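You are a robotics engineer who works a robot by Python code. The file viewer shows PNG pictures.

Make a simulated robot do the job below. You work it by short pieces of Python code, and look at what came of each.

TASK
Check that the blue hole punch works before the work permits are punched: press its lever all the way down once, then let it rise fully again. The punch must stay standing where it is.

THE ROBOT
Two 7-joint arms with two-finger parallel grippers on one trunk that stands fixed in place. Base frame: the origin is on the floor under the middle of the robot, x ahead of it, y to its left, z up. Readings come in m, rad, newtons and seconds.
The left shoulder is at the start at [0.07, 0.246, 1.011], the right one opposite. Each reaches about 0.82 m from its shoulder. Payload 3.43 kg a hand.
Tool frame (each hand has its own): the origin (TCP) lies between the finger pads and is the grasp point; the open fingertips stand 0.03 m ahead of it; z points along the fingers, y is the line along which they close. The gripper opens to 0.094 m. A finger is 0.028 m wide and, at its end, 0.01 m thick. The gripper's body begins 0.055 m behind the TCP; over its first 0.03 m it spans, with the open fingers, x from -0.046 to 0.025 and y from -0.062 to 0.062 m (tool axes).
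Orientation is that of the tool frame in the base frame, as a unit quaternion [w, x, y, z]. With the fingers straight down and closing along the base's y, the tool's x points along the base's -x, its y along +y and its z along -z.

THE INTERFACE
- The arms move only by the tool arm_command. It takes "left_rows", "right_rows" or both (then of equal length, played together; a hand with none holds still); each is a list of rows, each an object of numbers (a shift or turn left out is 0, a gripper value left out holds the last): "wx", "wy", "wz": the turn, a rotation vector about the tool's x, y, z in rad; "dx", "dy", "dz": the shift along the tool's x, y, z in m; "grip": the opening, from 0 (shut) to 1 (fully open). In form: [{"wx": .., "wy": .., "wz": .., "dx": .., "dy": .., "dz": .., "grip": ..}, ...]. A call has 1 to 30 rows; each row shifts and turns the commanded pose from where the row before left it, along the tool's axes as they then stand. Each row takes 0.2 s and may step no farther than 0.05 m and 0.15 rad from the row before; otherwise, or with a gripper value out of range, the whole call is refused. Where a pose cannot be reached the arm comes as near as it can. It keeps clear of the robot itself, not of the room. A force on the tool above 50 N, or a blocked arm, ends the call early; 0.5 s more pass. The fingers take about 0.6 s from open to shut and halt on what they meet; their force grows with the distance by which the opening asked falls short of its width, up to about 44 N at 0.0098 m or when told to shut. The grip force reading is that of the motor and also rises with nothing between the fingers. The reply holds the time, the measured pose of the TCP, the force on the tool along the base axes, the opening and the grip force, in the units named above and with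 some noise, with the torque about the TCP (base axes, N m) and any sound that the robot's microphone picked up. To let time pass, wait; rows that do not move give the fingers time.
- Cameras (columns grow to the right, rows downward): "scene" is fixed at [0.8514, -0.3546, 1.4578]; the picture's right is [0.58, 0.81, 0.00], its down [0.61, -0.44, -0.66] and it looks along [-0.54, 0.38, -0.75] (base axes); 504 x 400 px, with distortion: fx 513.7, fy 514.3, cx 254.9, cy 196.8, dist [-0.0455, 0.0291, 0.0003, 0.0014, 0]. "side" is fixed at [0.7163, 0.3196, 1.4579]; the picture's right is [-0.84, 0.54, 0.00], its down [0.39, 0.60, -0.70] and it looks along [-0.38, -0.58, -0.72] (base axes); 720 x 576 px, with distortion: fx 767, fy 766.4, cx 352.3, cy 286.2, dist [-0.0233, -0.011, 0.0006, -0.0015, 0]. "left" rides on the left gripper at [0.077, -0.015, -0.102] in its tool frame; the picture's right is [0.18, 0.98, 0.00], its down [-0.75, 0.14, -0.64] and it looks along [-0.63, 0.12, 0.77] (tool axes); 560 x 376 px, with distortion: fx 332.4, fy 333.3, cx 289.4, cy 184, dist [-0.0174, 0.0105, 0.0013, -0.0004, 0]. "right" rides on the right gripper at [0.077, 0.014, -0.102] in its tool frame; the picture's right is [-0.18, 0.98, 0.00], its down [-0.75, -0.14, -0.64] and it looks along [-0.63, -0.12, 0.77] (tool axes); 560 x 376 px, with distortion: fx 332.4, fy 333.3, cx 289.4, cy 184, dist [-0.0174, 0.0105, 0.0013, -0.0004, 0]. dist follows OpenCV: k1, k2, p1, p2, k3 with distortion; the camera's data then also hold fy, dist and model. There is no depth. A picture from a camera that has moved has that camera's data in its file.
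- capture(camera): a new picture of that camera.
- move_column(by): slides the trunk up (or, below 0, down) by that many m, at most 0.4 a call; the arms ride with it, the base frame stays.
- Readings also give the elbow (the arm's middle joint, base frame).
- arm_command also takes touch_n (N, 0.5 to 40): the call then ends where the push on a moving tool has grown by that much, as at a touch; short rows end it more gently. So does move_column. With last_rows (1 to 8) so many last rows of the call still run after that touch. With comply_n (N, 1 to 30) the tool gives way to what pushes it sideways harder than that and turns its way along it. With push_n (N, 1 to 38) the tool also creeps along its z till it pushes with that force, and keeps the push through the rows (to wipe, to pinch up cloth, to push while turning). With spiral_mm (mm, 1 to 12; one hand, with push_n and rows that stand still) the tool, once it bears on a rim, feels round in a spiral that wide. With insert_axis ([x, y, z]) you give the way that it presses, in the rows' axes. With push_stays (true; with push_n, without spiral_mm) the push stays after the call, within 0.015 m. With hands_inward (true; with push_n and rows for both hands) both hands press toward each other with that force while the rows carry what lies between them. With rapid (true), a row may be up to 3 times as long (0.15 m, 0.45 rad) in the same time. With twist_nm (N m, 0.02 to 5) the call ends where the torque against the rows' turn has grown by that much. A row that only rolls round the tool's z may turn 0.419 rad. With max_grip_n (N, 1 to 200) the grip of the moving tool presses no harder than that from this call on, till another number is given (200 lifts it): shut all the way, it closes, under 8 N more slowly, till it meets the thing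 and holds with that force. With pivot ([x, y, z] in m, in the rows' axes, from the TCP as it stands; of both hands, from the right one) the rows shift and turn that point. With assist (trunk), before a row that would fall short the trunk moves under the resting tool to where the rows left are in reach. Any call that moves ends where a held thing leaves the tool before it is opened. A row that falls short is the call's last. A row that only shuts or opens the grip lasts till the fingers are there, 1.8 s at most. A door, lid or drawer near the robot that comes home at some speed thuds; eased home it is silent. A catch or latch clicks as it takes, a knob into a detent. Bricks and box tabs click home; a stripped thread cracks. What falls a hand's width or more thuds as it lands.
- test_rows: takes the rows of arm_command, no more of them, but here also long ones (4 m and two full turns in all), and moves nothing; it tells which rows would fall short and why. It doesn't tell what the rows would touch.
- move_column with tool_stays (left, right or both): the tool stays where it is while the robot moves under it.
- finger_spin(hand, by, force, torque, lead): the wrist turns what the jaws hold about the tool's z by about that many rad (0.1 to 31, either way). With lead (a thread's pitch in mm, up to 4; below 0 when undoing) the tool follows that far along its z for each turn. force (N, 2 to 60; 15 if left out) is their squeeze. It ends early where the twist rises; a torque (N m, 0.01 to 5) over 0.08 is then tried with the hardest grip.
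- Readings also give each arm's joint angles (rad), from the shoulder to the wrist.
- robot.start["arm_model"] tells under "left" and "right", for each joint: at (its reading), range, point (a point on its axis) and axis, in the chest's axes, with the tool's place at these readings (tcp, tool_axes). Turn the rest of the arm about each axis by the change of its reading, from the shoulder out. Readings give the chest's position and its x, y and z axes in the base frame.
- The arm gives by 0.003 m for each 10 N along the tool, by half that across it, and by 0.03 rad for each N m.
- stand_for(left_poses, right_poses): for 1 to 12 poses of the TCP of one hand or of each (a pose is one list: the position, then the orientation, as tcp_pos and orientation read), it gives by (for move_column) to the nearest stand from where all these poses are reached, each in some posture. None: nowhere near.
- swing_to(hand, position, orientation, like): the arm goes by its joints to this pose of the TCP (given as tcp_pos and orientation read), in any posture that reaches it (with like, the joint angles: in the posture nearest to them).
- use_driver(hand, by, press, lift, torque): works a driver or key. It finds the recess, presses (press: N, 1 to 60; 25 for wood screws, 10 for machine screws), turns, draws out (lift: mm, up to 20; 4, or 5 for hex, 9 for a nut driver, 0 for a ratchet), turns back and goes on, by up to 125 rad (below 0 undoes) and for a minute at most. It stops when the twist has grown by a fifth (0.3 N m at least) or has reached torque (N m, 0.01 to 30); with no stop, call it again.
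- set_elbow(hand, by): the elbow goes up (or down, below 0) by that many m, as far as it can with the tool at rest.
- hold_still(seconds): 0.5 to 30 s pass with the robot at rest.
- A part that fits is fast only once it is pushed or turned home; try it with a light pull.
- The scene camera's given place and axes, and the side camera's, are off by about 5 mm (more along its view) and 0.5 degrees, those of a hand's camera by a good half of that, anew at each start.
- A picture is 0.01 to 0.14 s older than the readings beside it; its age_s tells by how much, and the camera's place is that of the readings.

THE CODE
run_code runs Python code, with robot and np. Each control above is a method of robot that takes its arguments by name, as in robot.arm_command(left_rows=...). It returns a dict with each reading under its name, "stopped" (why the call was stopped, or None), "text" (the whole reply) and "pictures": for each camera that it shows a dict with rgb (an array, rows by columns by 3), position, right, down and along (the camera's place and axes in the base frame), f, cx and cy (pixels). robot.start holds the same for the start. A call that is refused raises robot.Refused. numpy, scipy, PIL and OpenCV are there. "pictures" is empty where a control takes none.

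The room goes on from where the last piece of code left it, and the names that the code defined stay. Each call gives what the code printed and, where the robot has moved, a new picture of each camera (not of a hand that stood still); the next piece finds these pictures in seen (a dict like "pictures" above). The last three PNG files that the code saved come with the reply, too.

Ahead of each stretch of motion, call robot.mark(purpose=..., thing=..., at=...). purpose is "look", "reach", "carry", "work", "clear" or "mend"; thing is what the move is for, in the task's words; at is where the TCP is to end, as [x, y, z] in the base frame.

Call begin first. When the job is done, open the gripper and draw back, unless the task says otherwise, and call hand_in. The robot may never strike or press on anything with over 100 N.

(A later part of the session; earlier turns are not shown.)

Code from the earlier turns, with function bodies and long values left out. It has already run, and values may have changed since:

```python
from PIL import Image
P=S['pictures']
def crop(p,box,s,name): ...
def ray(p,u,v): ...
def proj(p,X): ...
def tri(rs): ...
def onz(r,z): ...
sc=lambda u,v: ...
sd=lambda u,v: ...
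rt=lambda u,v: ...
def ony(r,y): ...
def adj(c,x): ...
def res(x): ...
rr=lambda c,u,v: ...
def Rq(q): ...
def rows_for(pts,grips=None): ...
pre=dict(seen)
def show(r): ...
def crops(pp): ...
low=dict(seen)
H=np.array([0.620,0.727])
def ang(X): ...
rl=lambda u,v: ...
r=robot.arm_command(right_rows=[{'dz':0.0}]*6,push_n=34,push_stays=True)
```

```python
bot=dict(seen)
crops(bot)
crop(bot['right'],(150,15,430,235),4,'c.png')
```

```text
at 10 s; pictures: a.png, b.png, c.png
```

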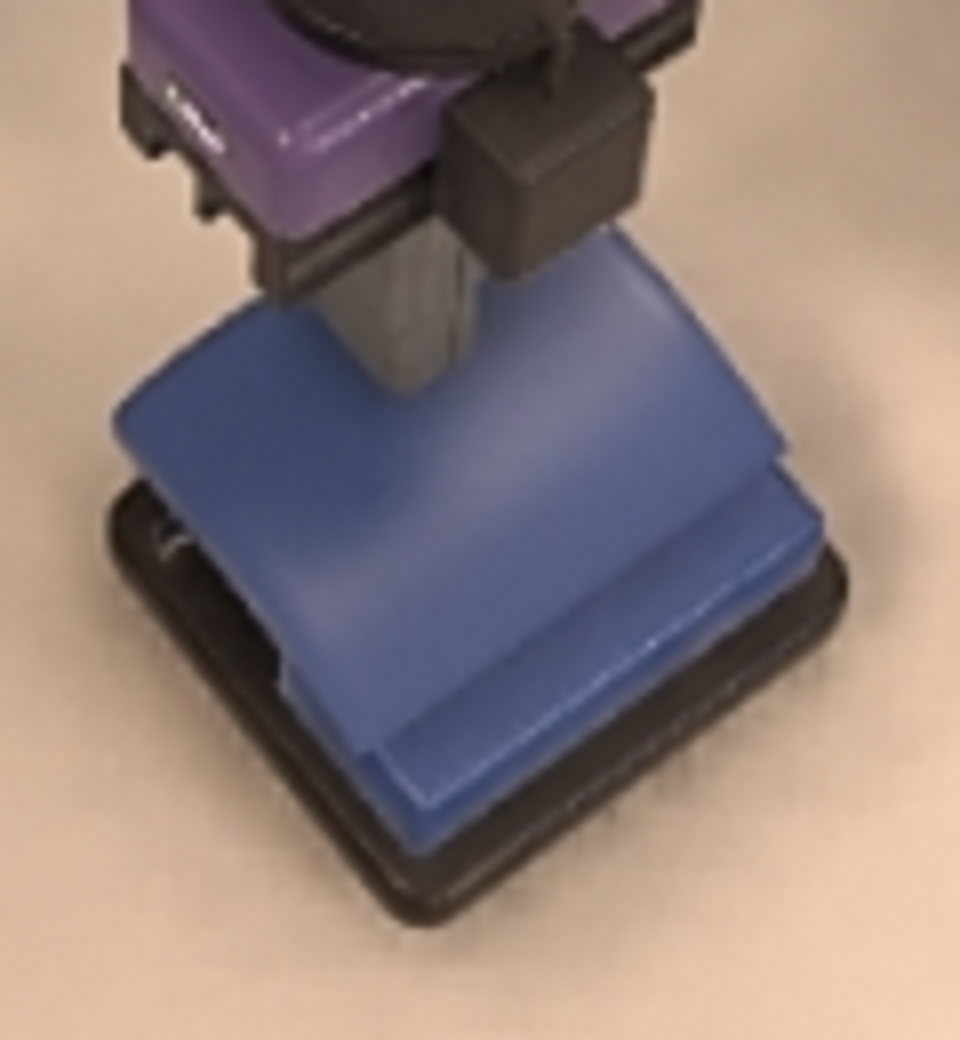

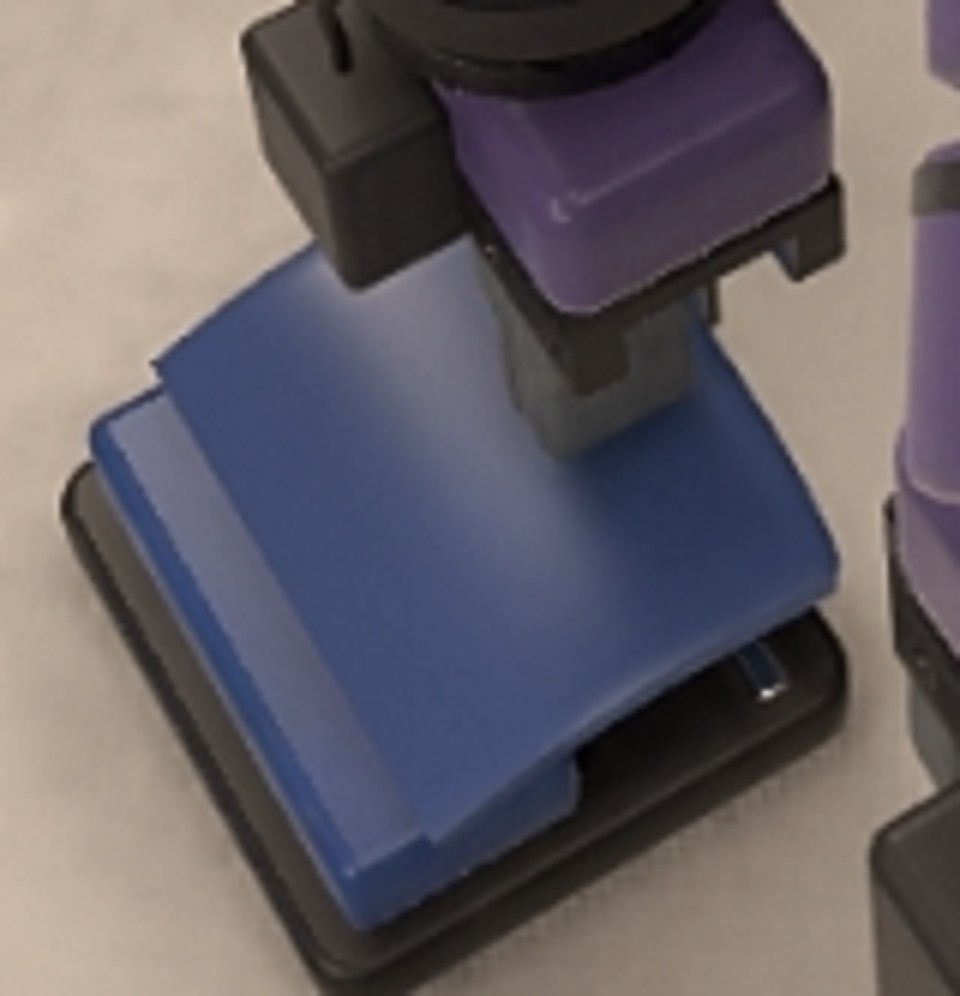

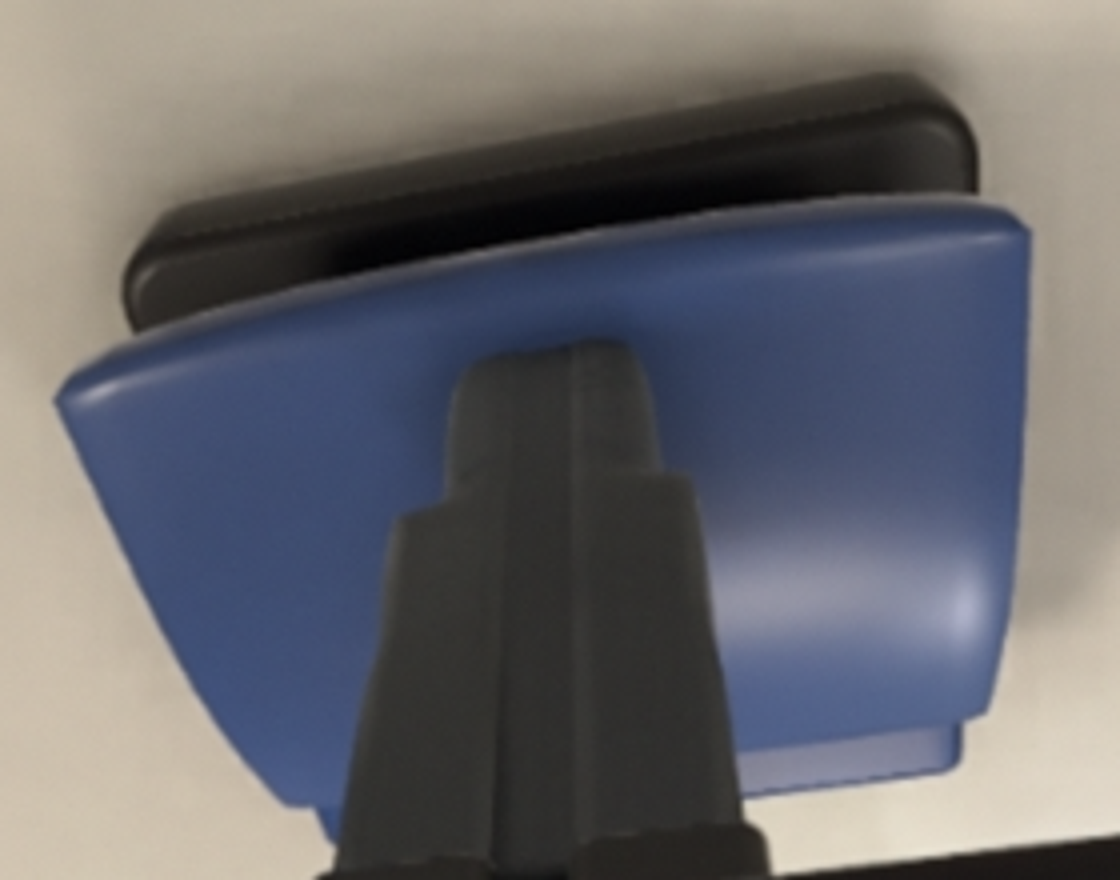

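```python
cmd=np.array([0.557,-0.078,0.755])
pts=[[0.5573,-0.078,0.760],[0.558,-0.078,0.767],[0.5595,-0.078,0.774],[0.561,-0.078,0.781],[0.563,-0.078,0.788],[0.5655,-0.078,0.795],[0.566,-0.078,0.803],[0.566,-0.078,0.815],
     [0.564,-0.080,0.835],[0.558,-0.086,0.860],[0.549,-0.096,0.885],[0.540,-0.107,0.905],[0.533,-0.116,0.916],[0.530,-0.120,0.920]]
g=[0]*8+[0.2,0.45,0.7,0.9,1,1]
rows=rows_for(pts,g)
robot.mark(purpose="clear",thing="lever of the blue hole punch",at=pts[-1])
r=robot.arm_command(right_rows=rows)
print(r['text'])
```

```text
t: 13.0
left_tcp_pos: [0.5877, 0.1619, 0.96]
left_orientation: [0.0, 0.0, 1.0, 0.0]
left_force: [-0.4, -0.2, 0.9]
left_torque: [-0.01, 0.02, 0.01]
left_finger_gap: 0.0939
left_finger_force: 0.0
left_joint angles: [2.499, -0.059, 0.178, 1.241, 0.372, -1.496, 0.63]
left_elbow: [0.2666, 0.2253, 1.225]
right_tcp_pos: [0.53, -0.1201, 0.9224]
right_orientation: [0.001, 0.0, 1.0, 0.003]
right_force: [-0.4, 0.5, 0.5]
right_torque: [-0.04, 0.0, -0.03]
right_finger_gap: 0.0939
right_finger_force: 0.1
right_joint angles: [1.34, 0.459, 2.166, 1.552, 0.101, 2.791, 2.883]
right_elbow: [0.3377, -0.3528, 0.9654]
right joints allow a turn about the tool's z of: [0.175, -6.283]
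trunk travel left (down, up): [-0.591, 0.249]
chest position: [-0.0, 0.0001, 1.0105]
chest axes: [[1.0, 0.0, -0.0002], [0.0, 1.0, 0.0001], [0.0002, -0.0001, 1.0]]
at 13 s; pictures: scene, right, left, side
```

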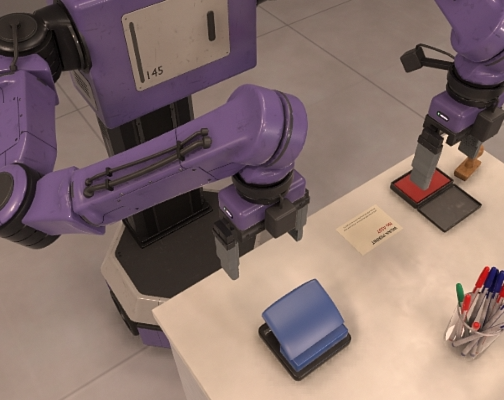

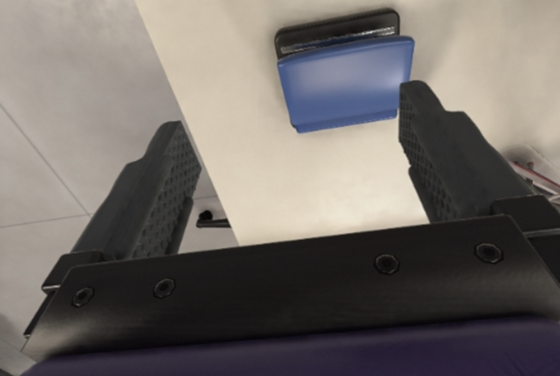

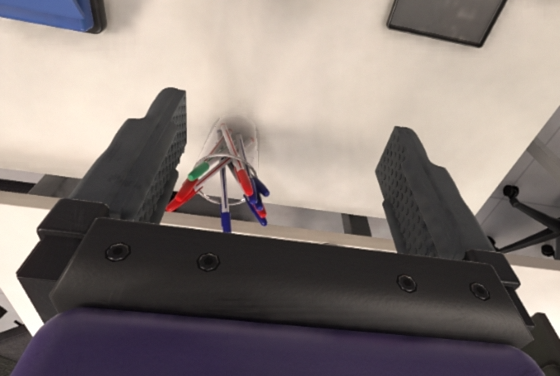

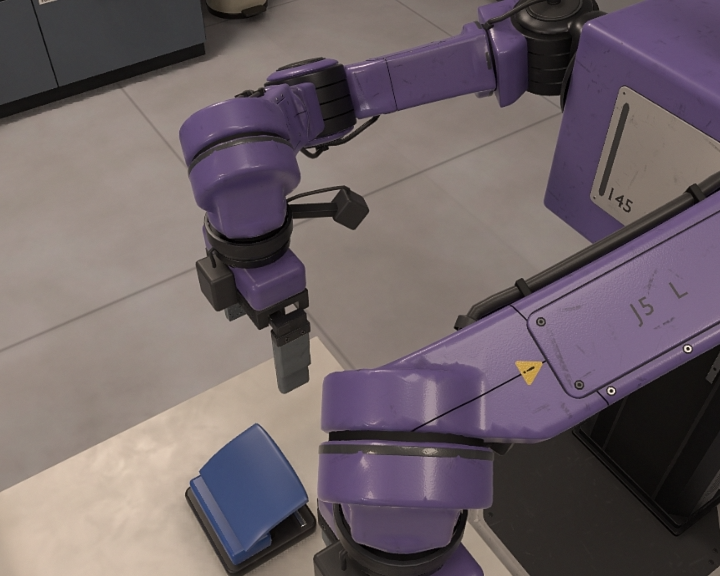

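```python
out=[]
for c,b in(('side',(175,415,318,576)),('scene',(235,239,378,400))):
    a0=P[c]['rgb'][b[1]:b[3],b[0]:b[2]];a1=seen[c]['rgb'][b[1]:b[3],b[0]:b[2]]
    d=np.abs(a0.astype(int)-a1).astype(np.uint8)
    print(c,(d.max(2)>30).sum())
    out.append(np.hstack([a0,a1,np.clip(d.astype(int)*4,0,255).astype(np.uint8)]))
im=Image.fromarray(np.vstack(out));im.resize((im.width*3,im.height*3),Image.BICUBIC).save('cmp.png')
```

```text
side 16
scene 166
at 13 s; pictures: cmp.png
```

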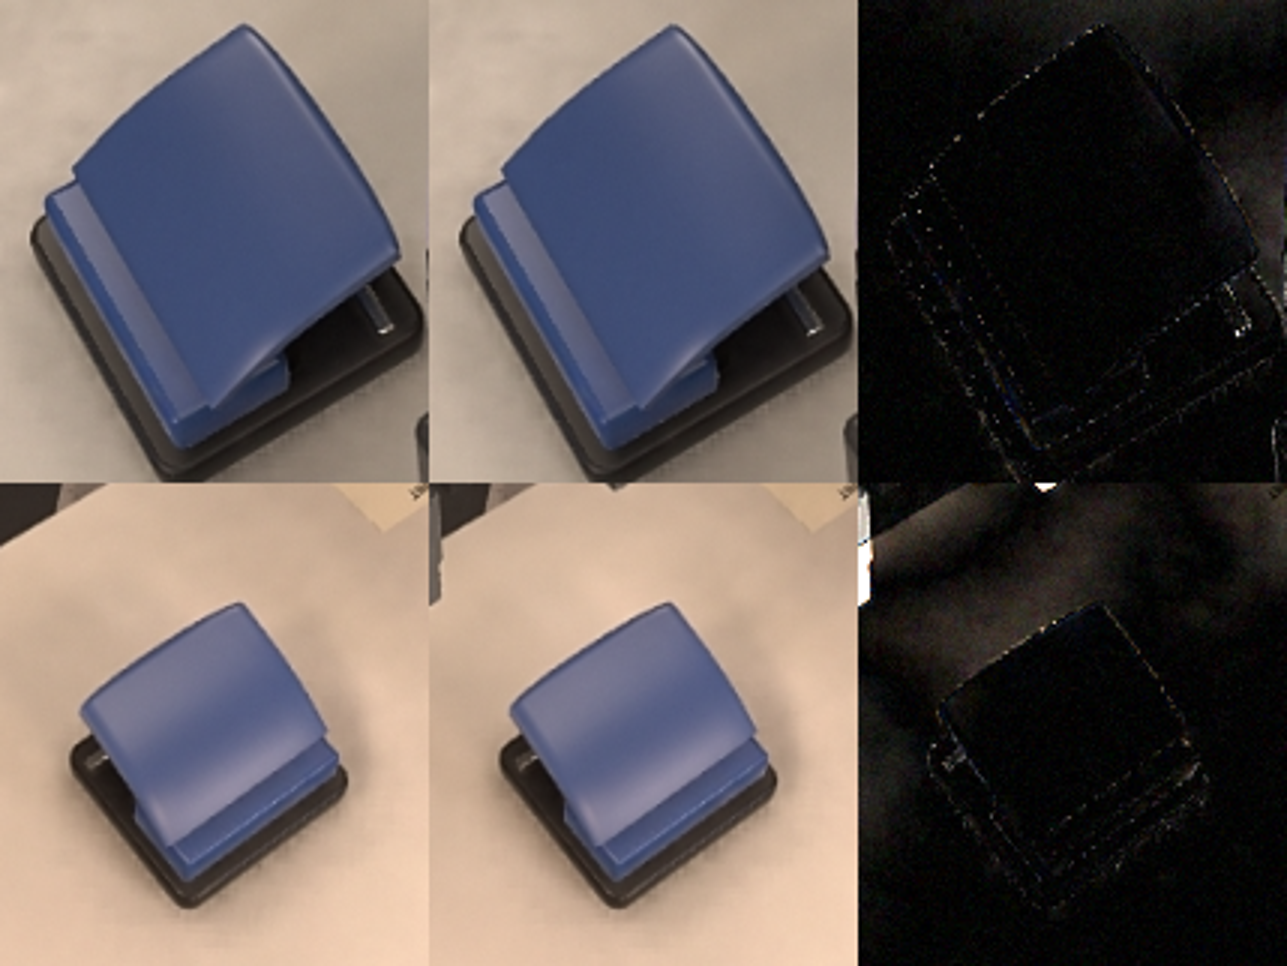

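Request:
hand_in()

```text
Handed in.
```

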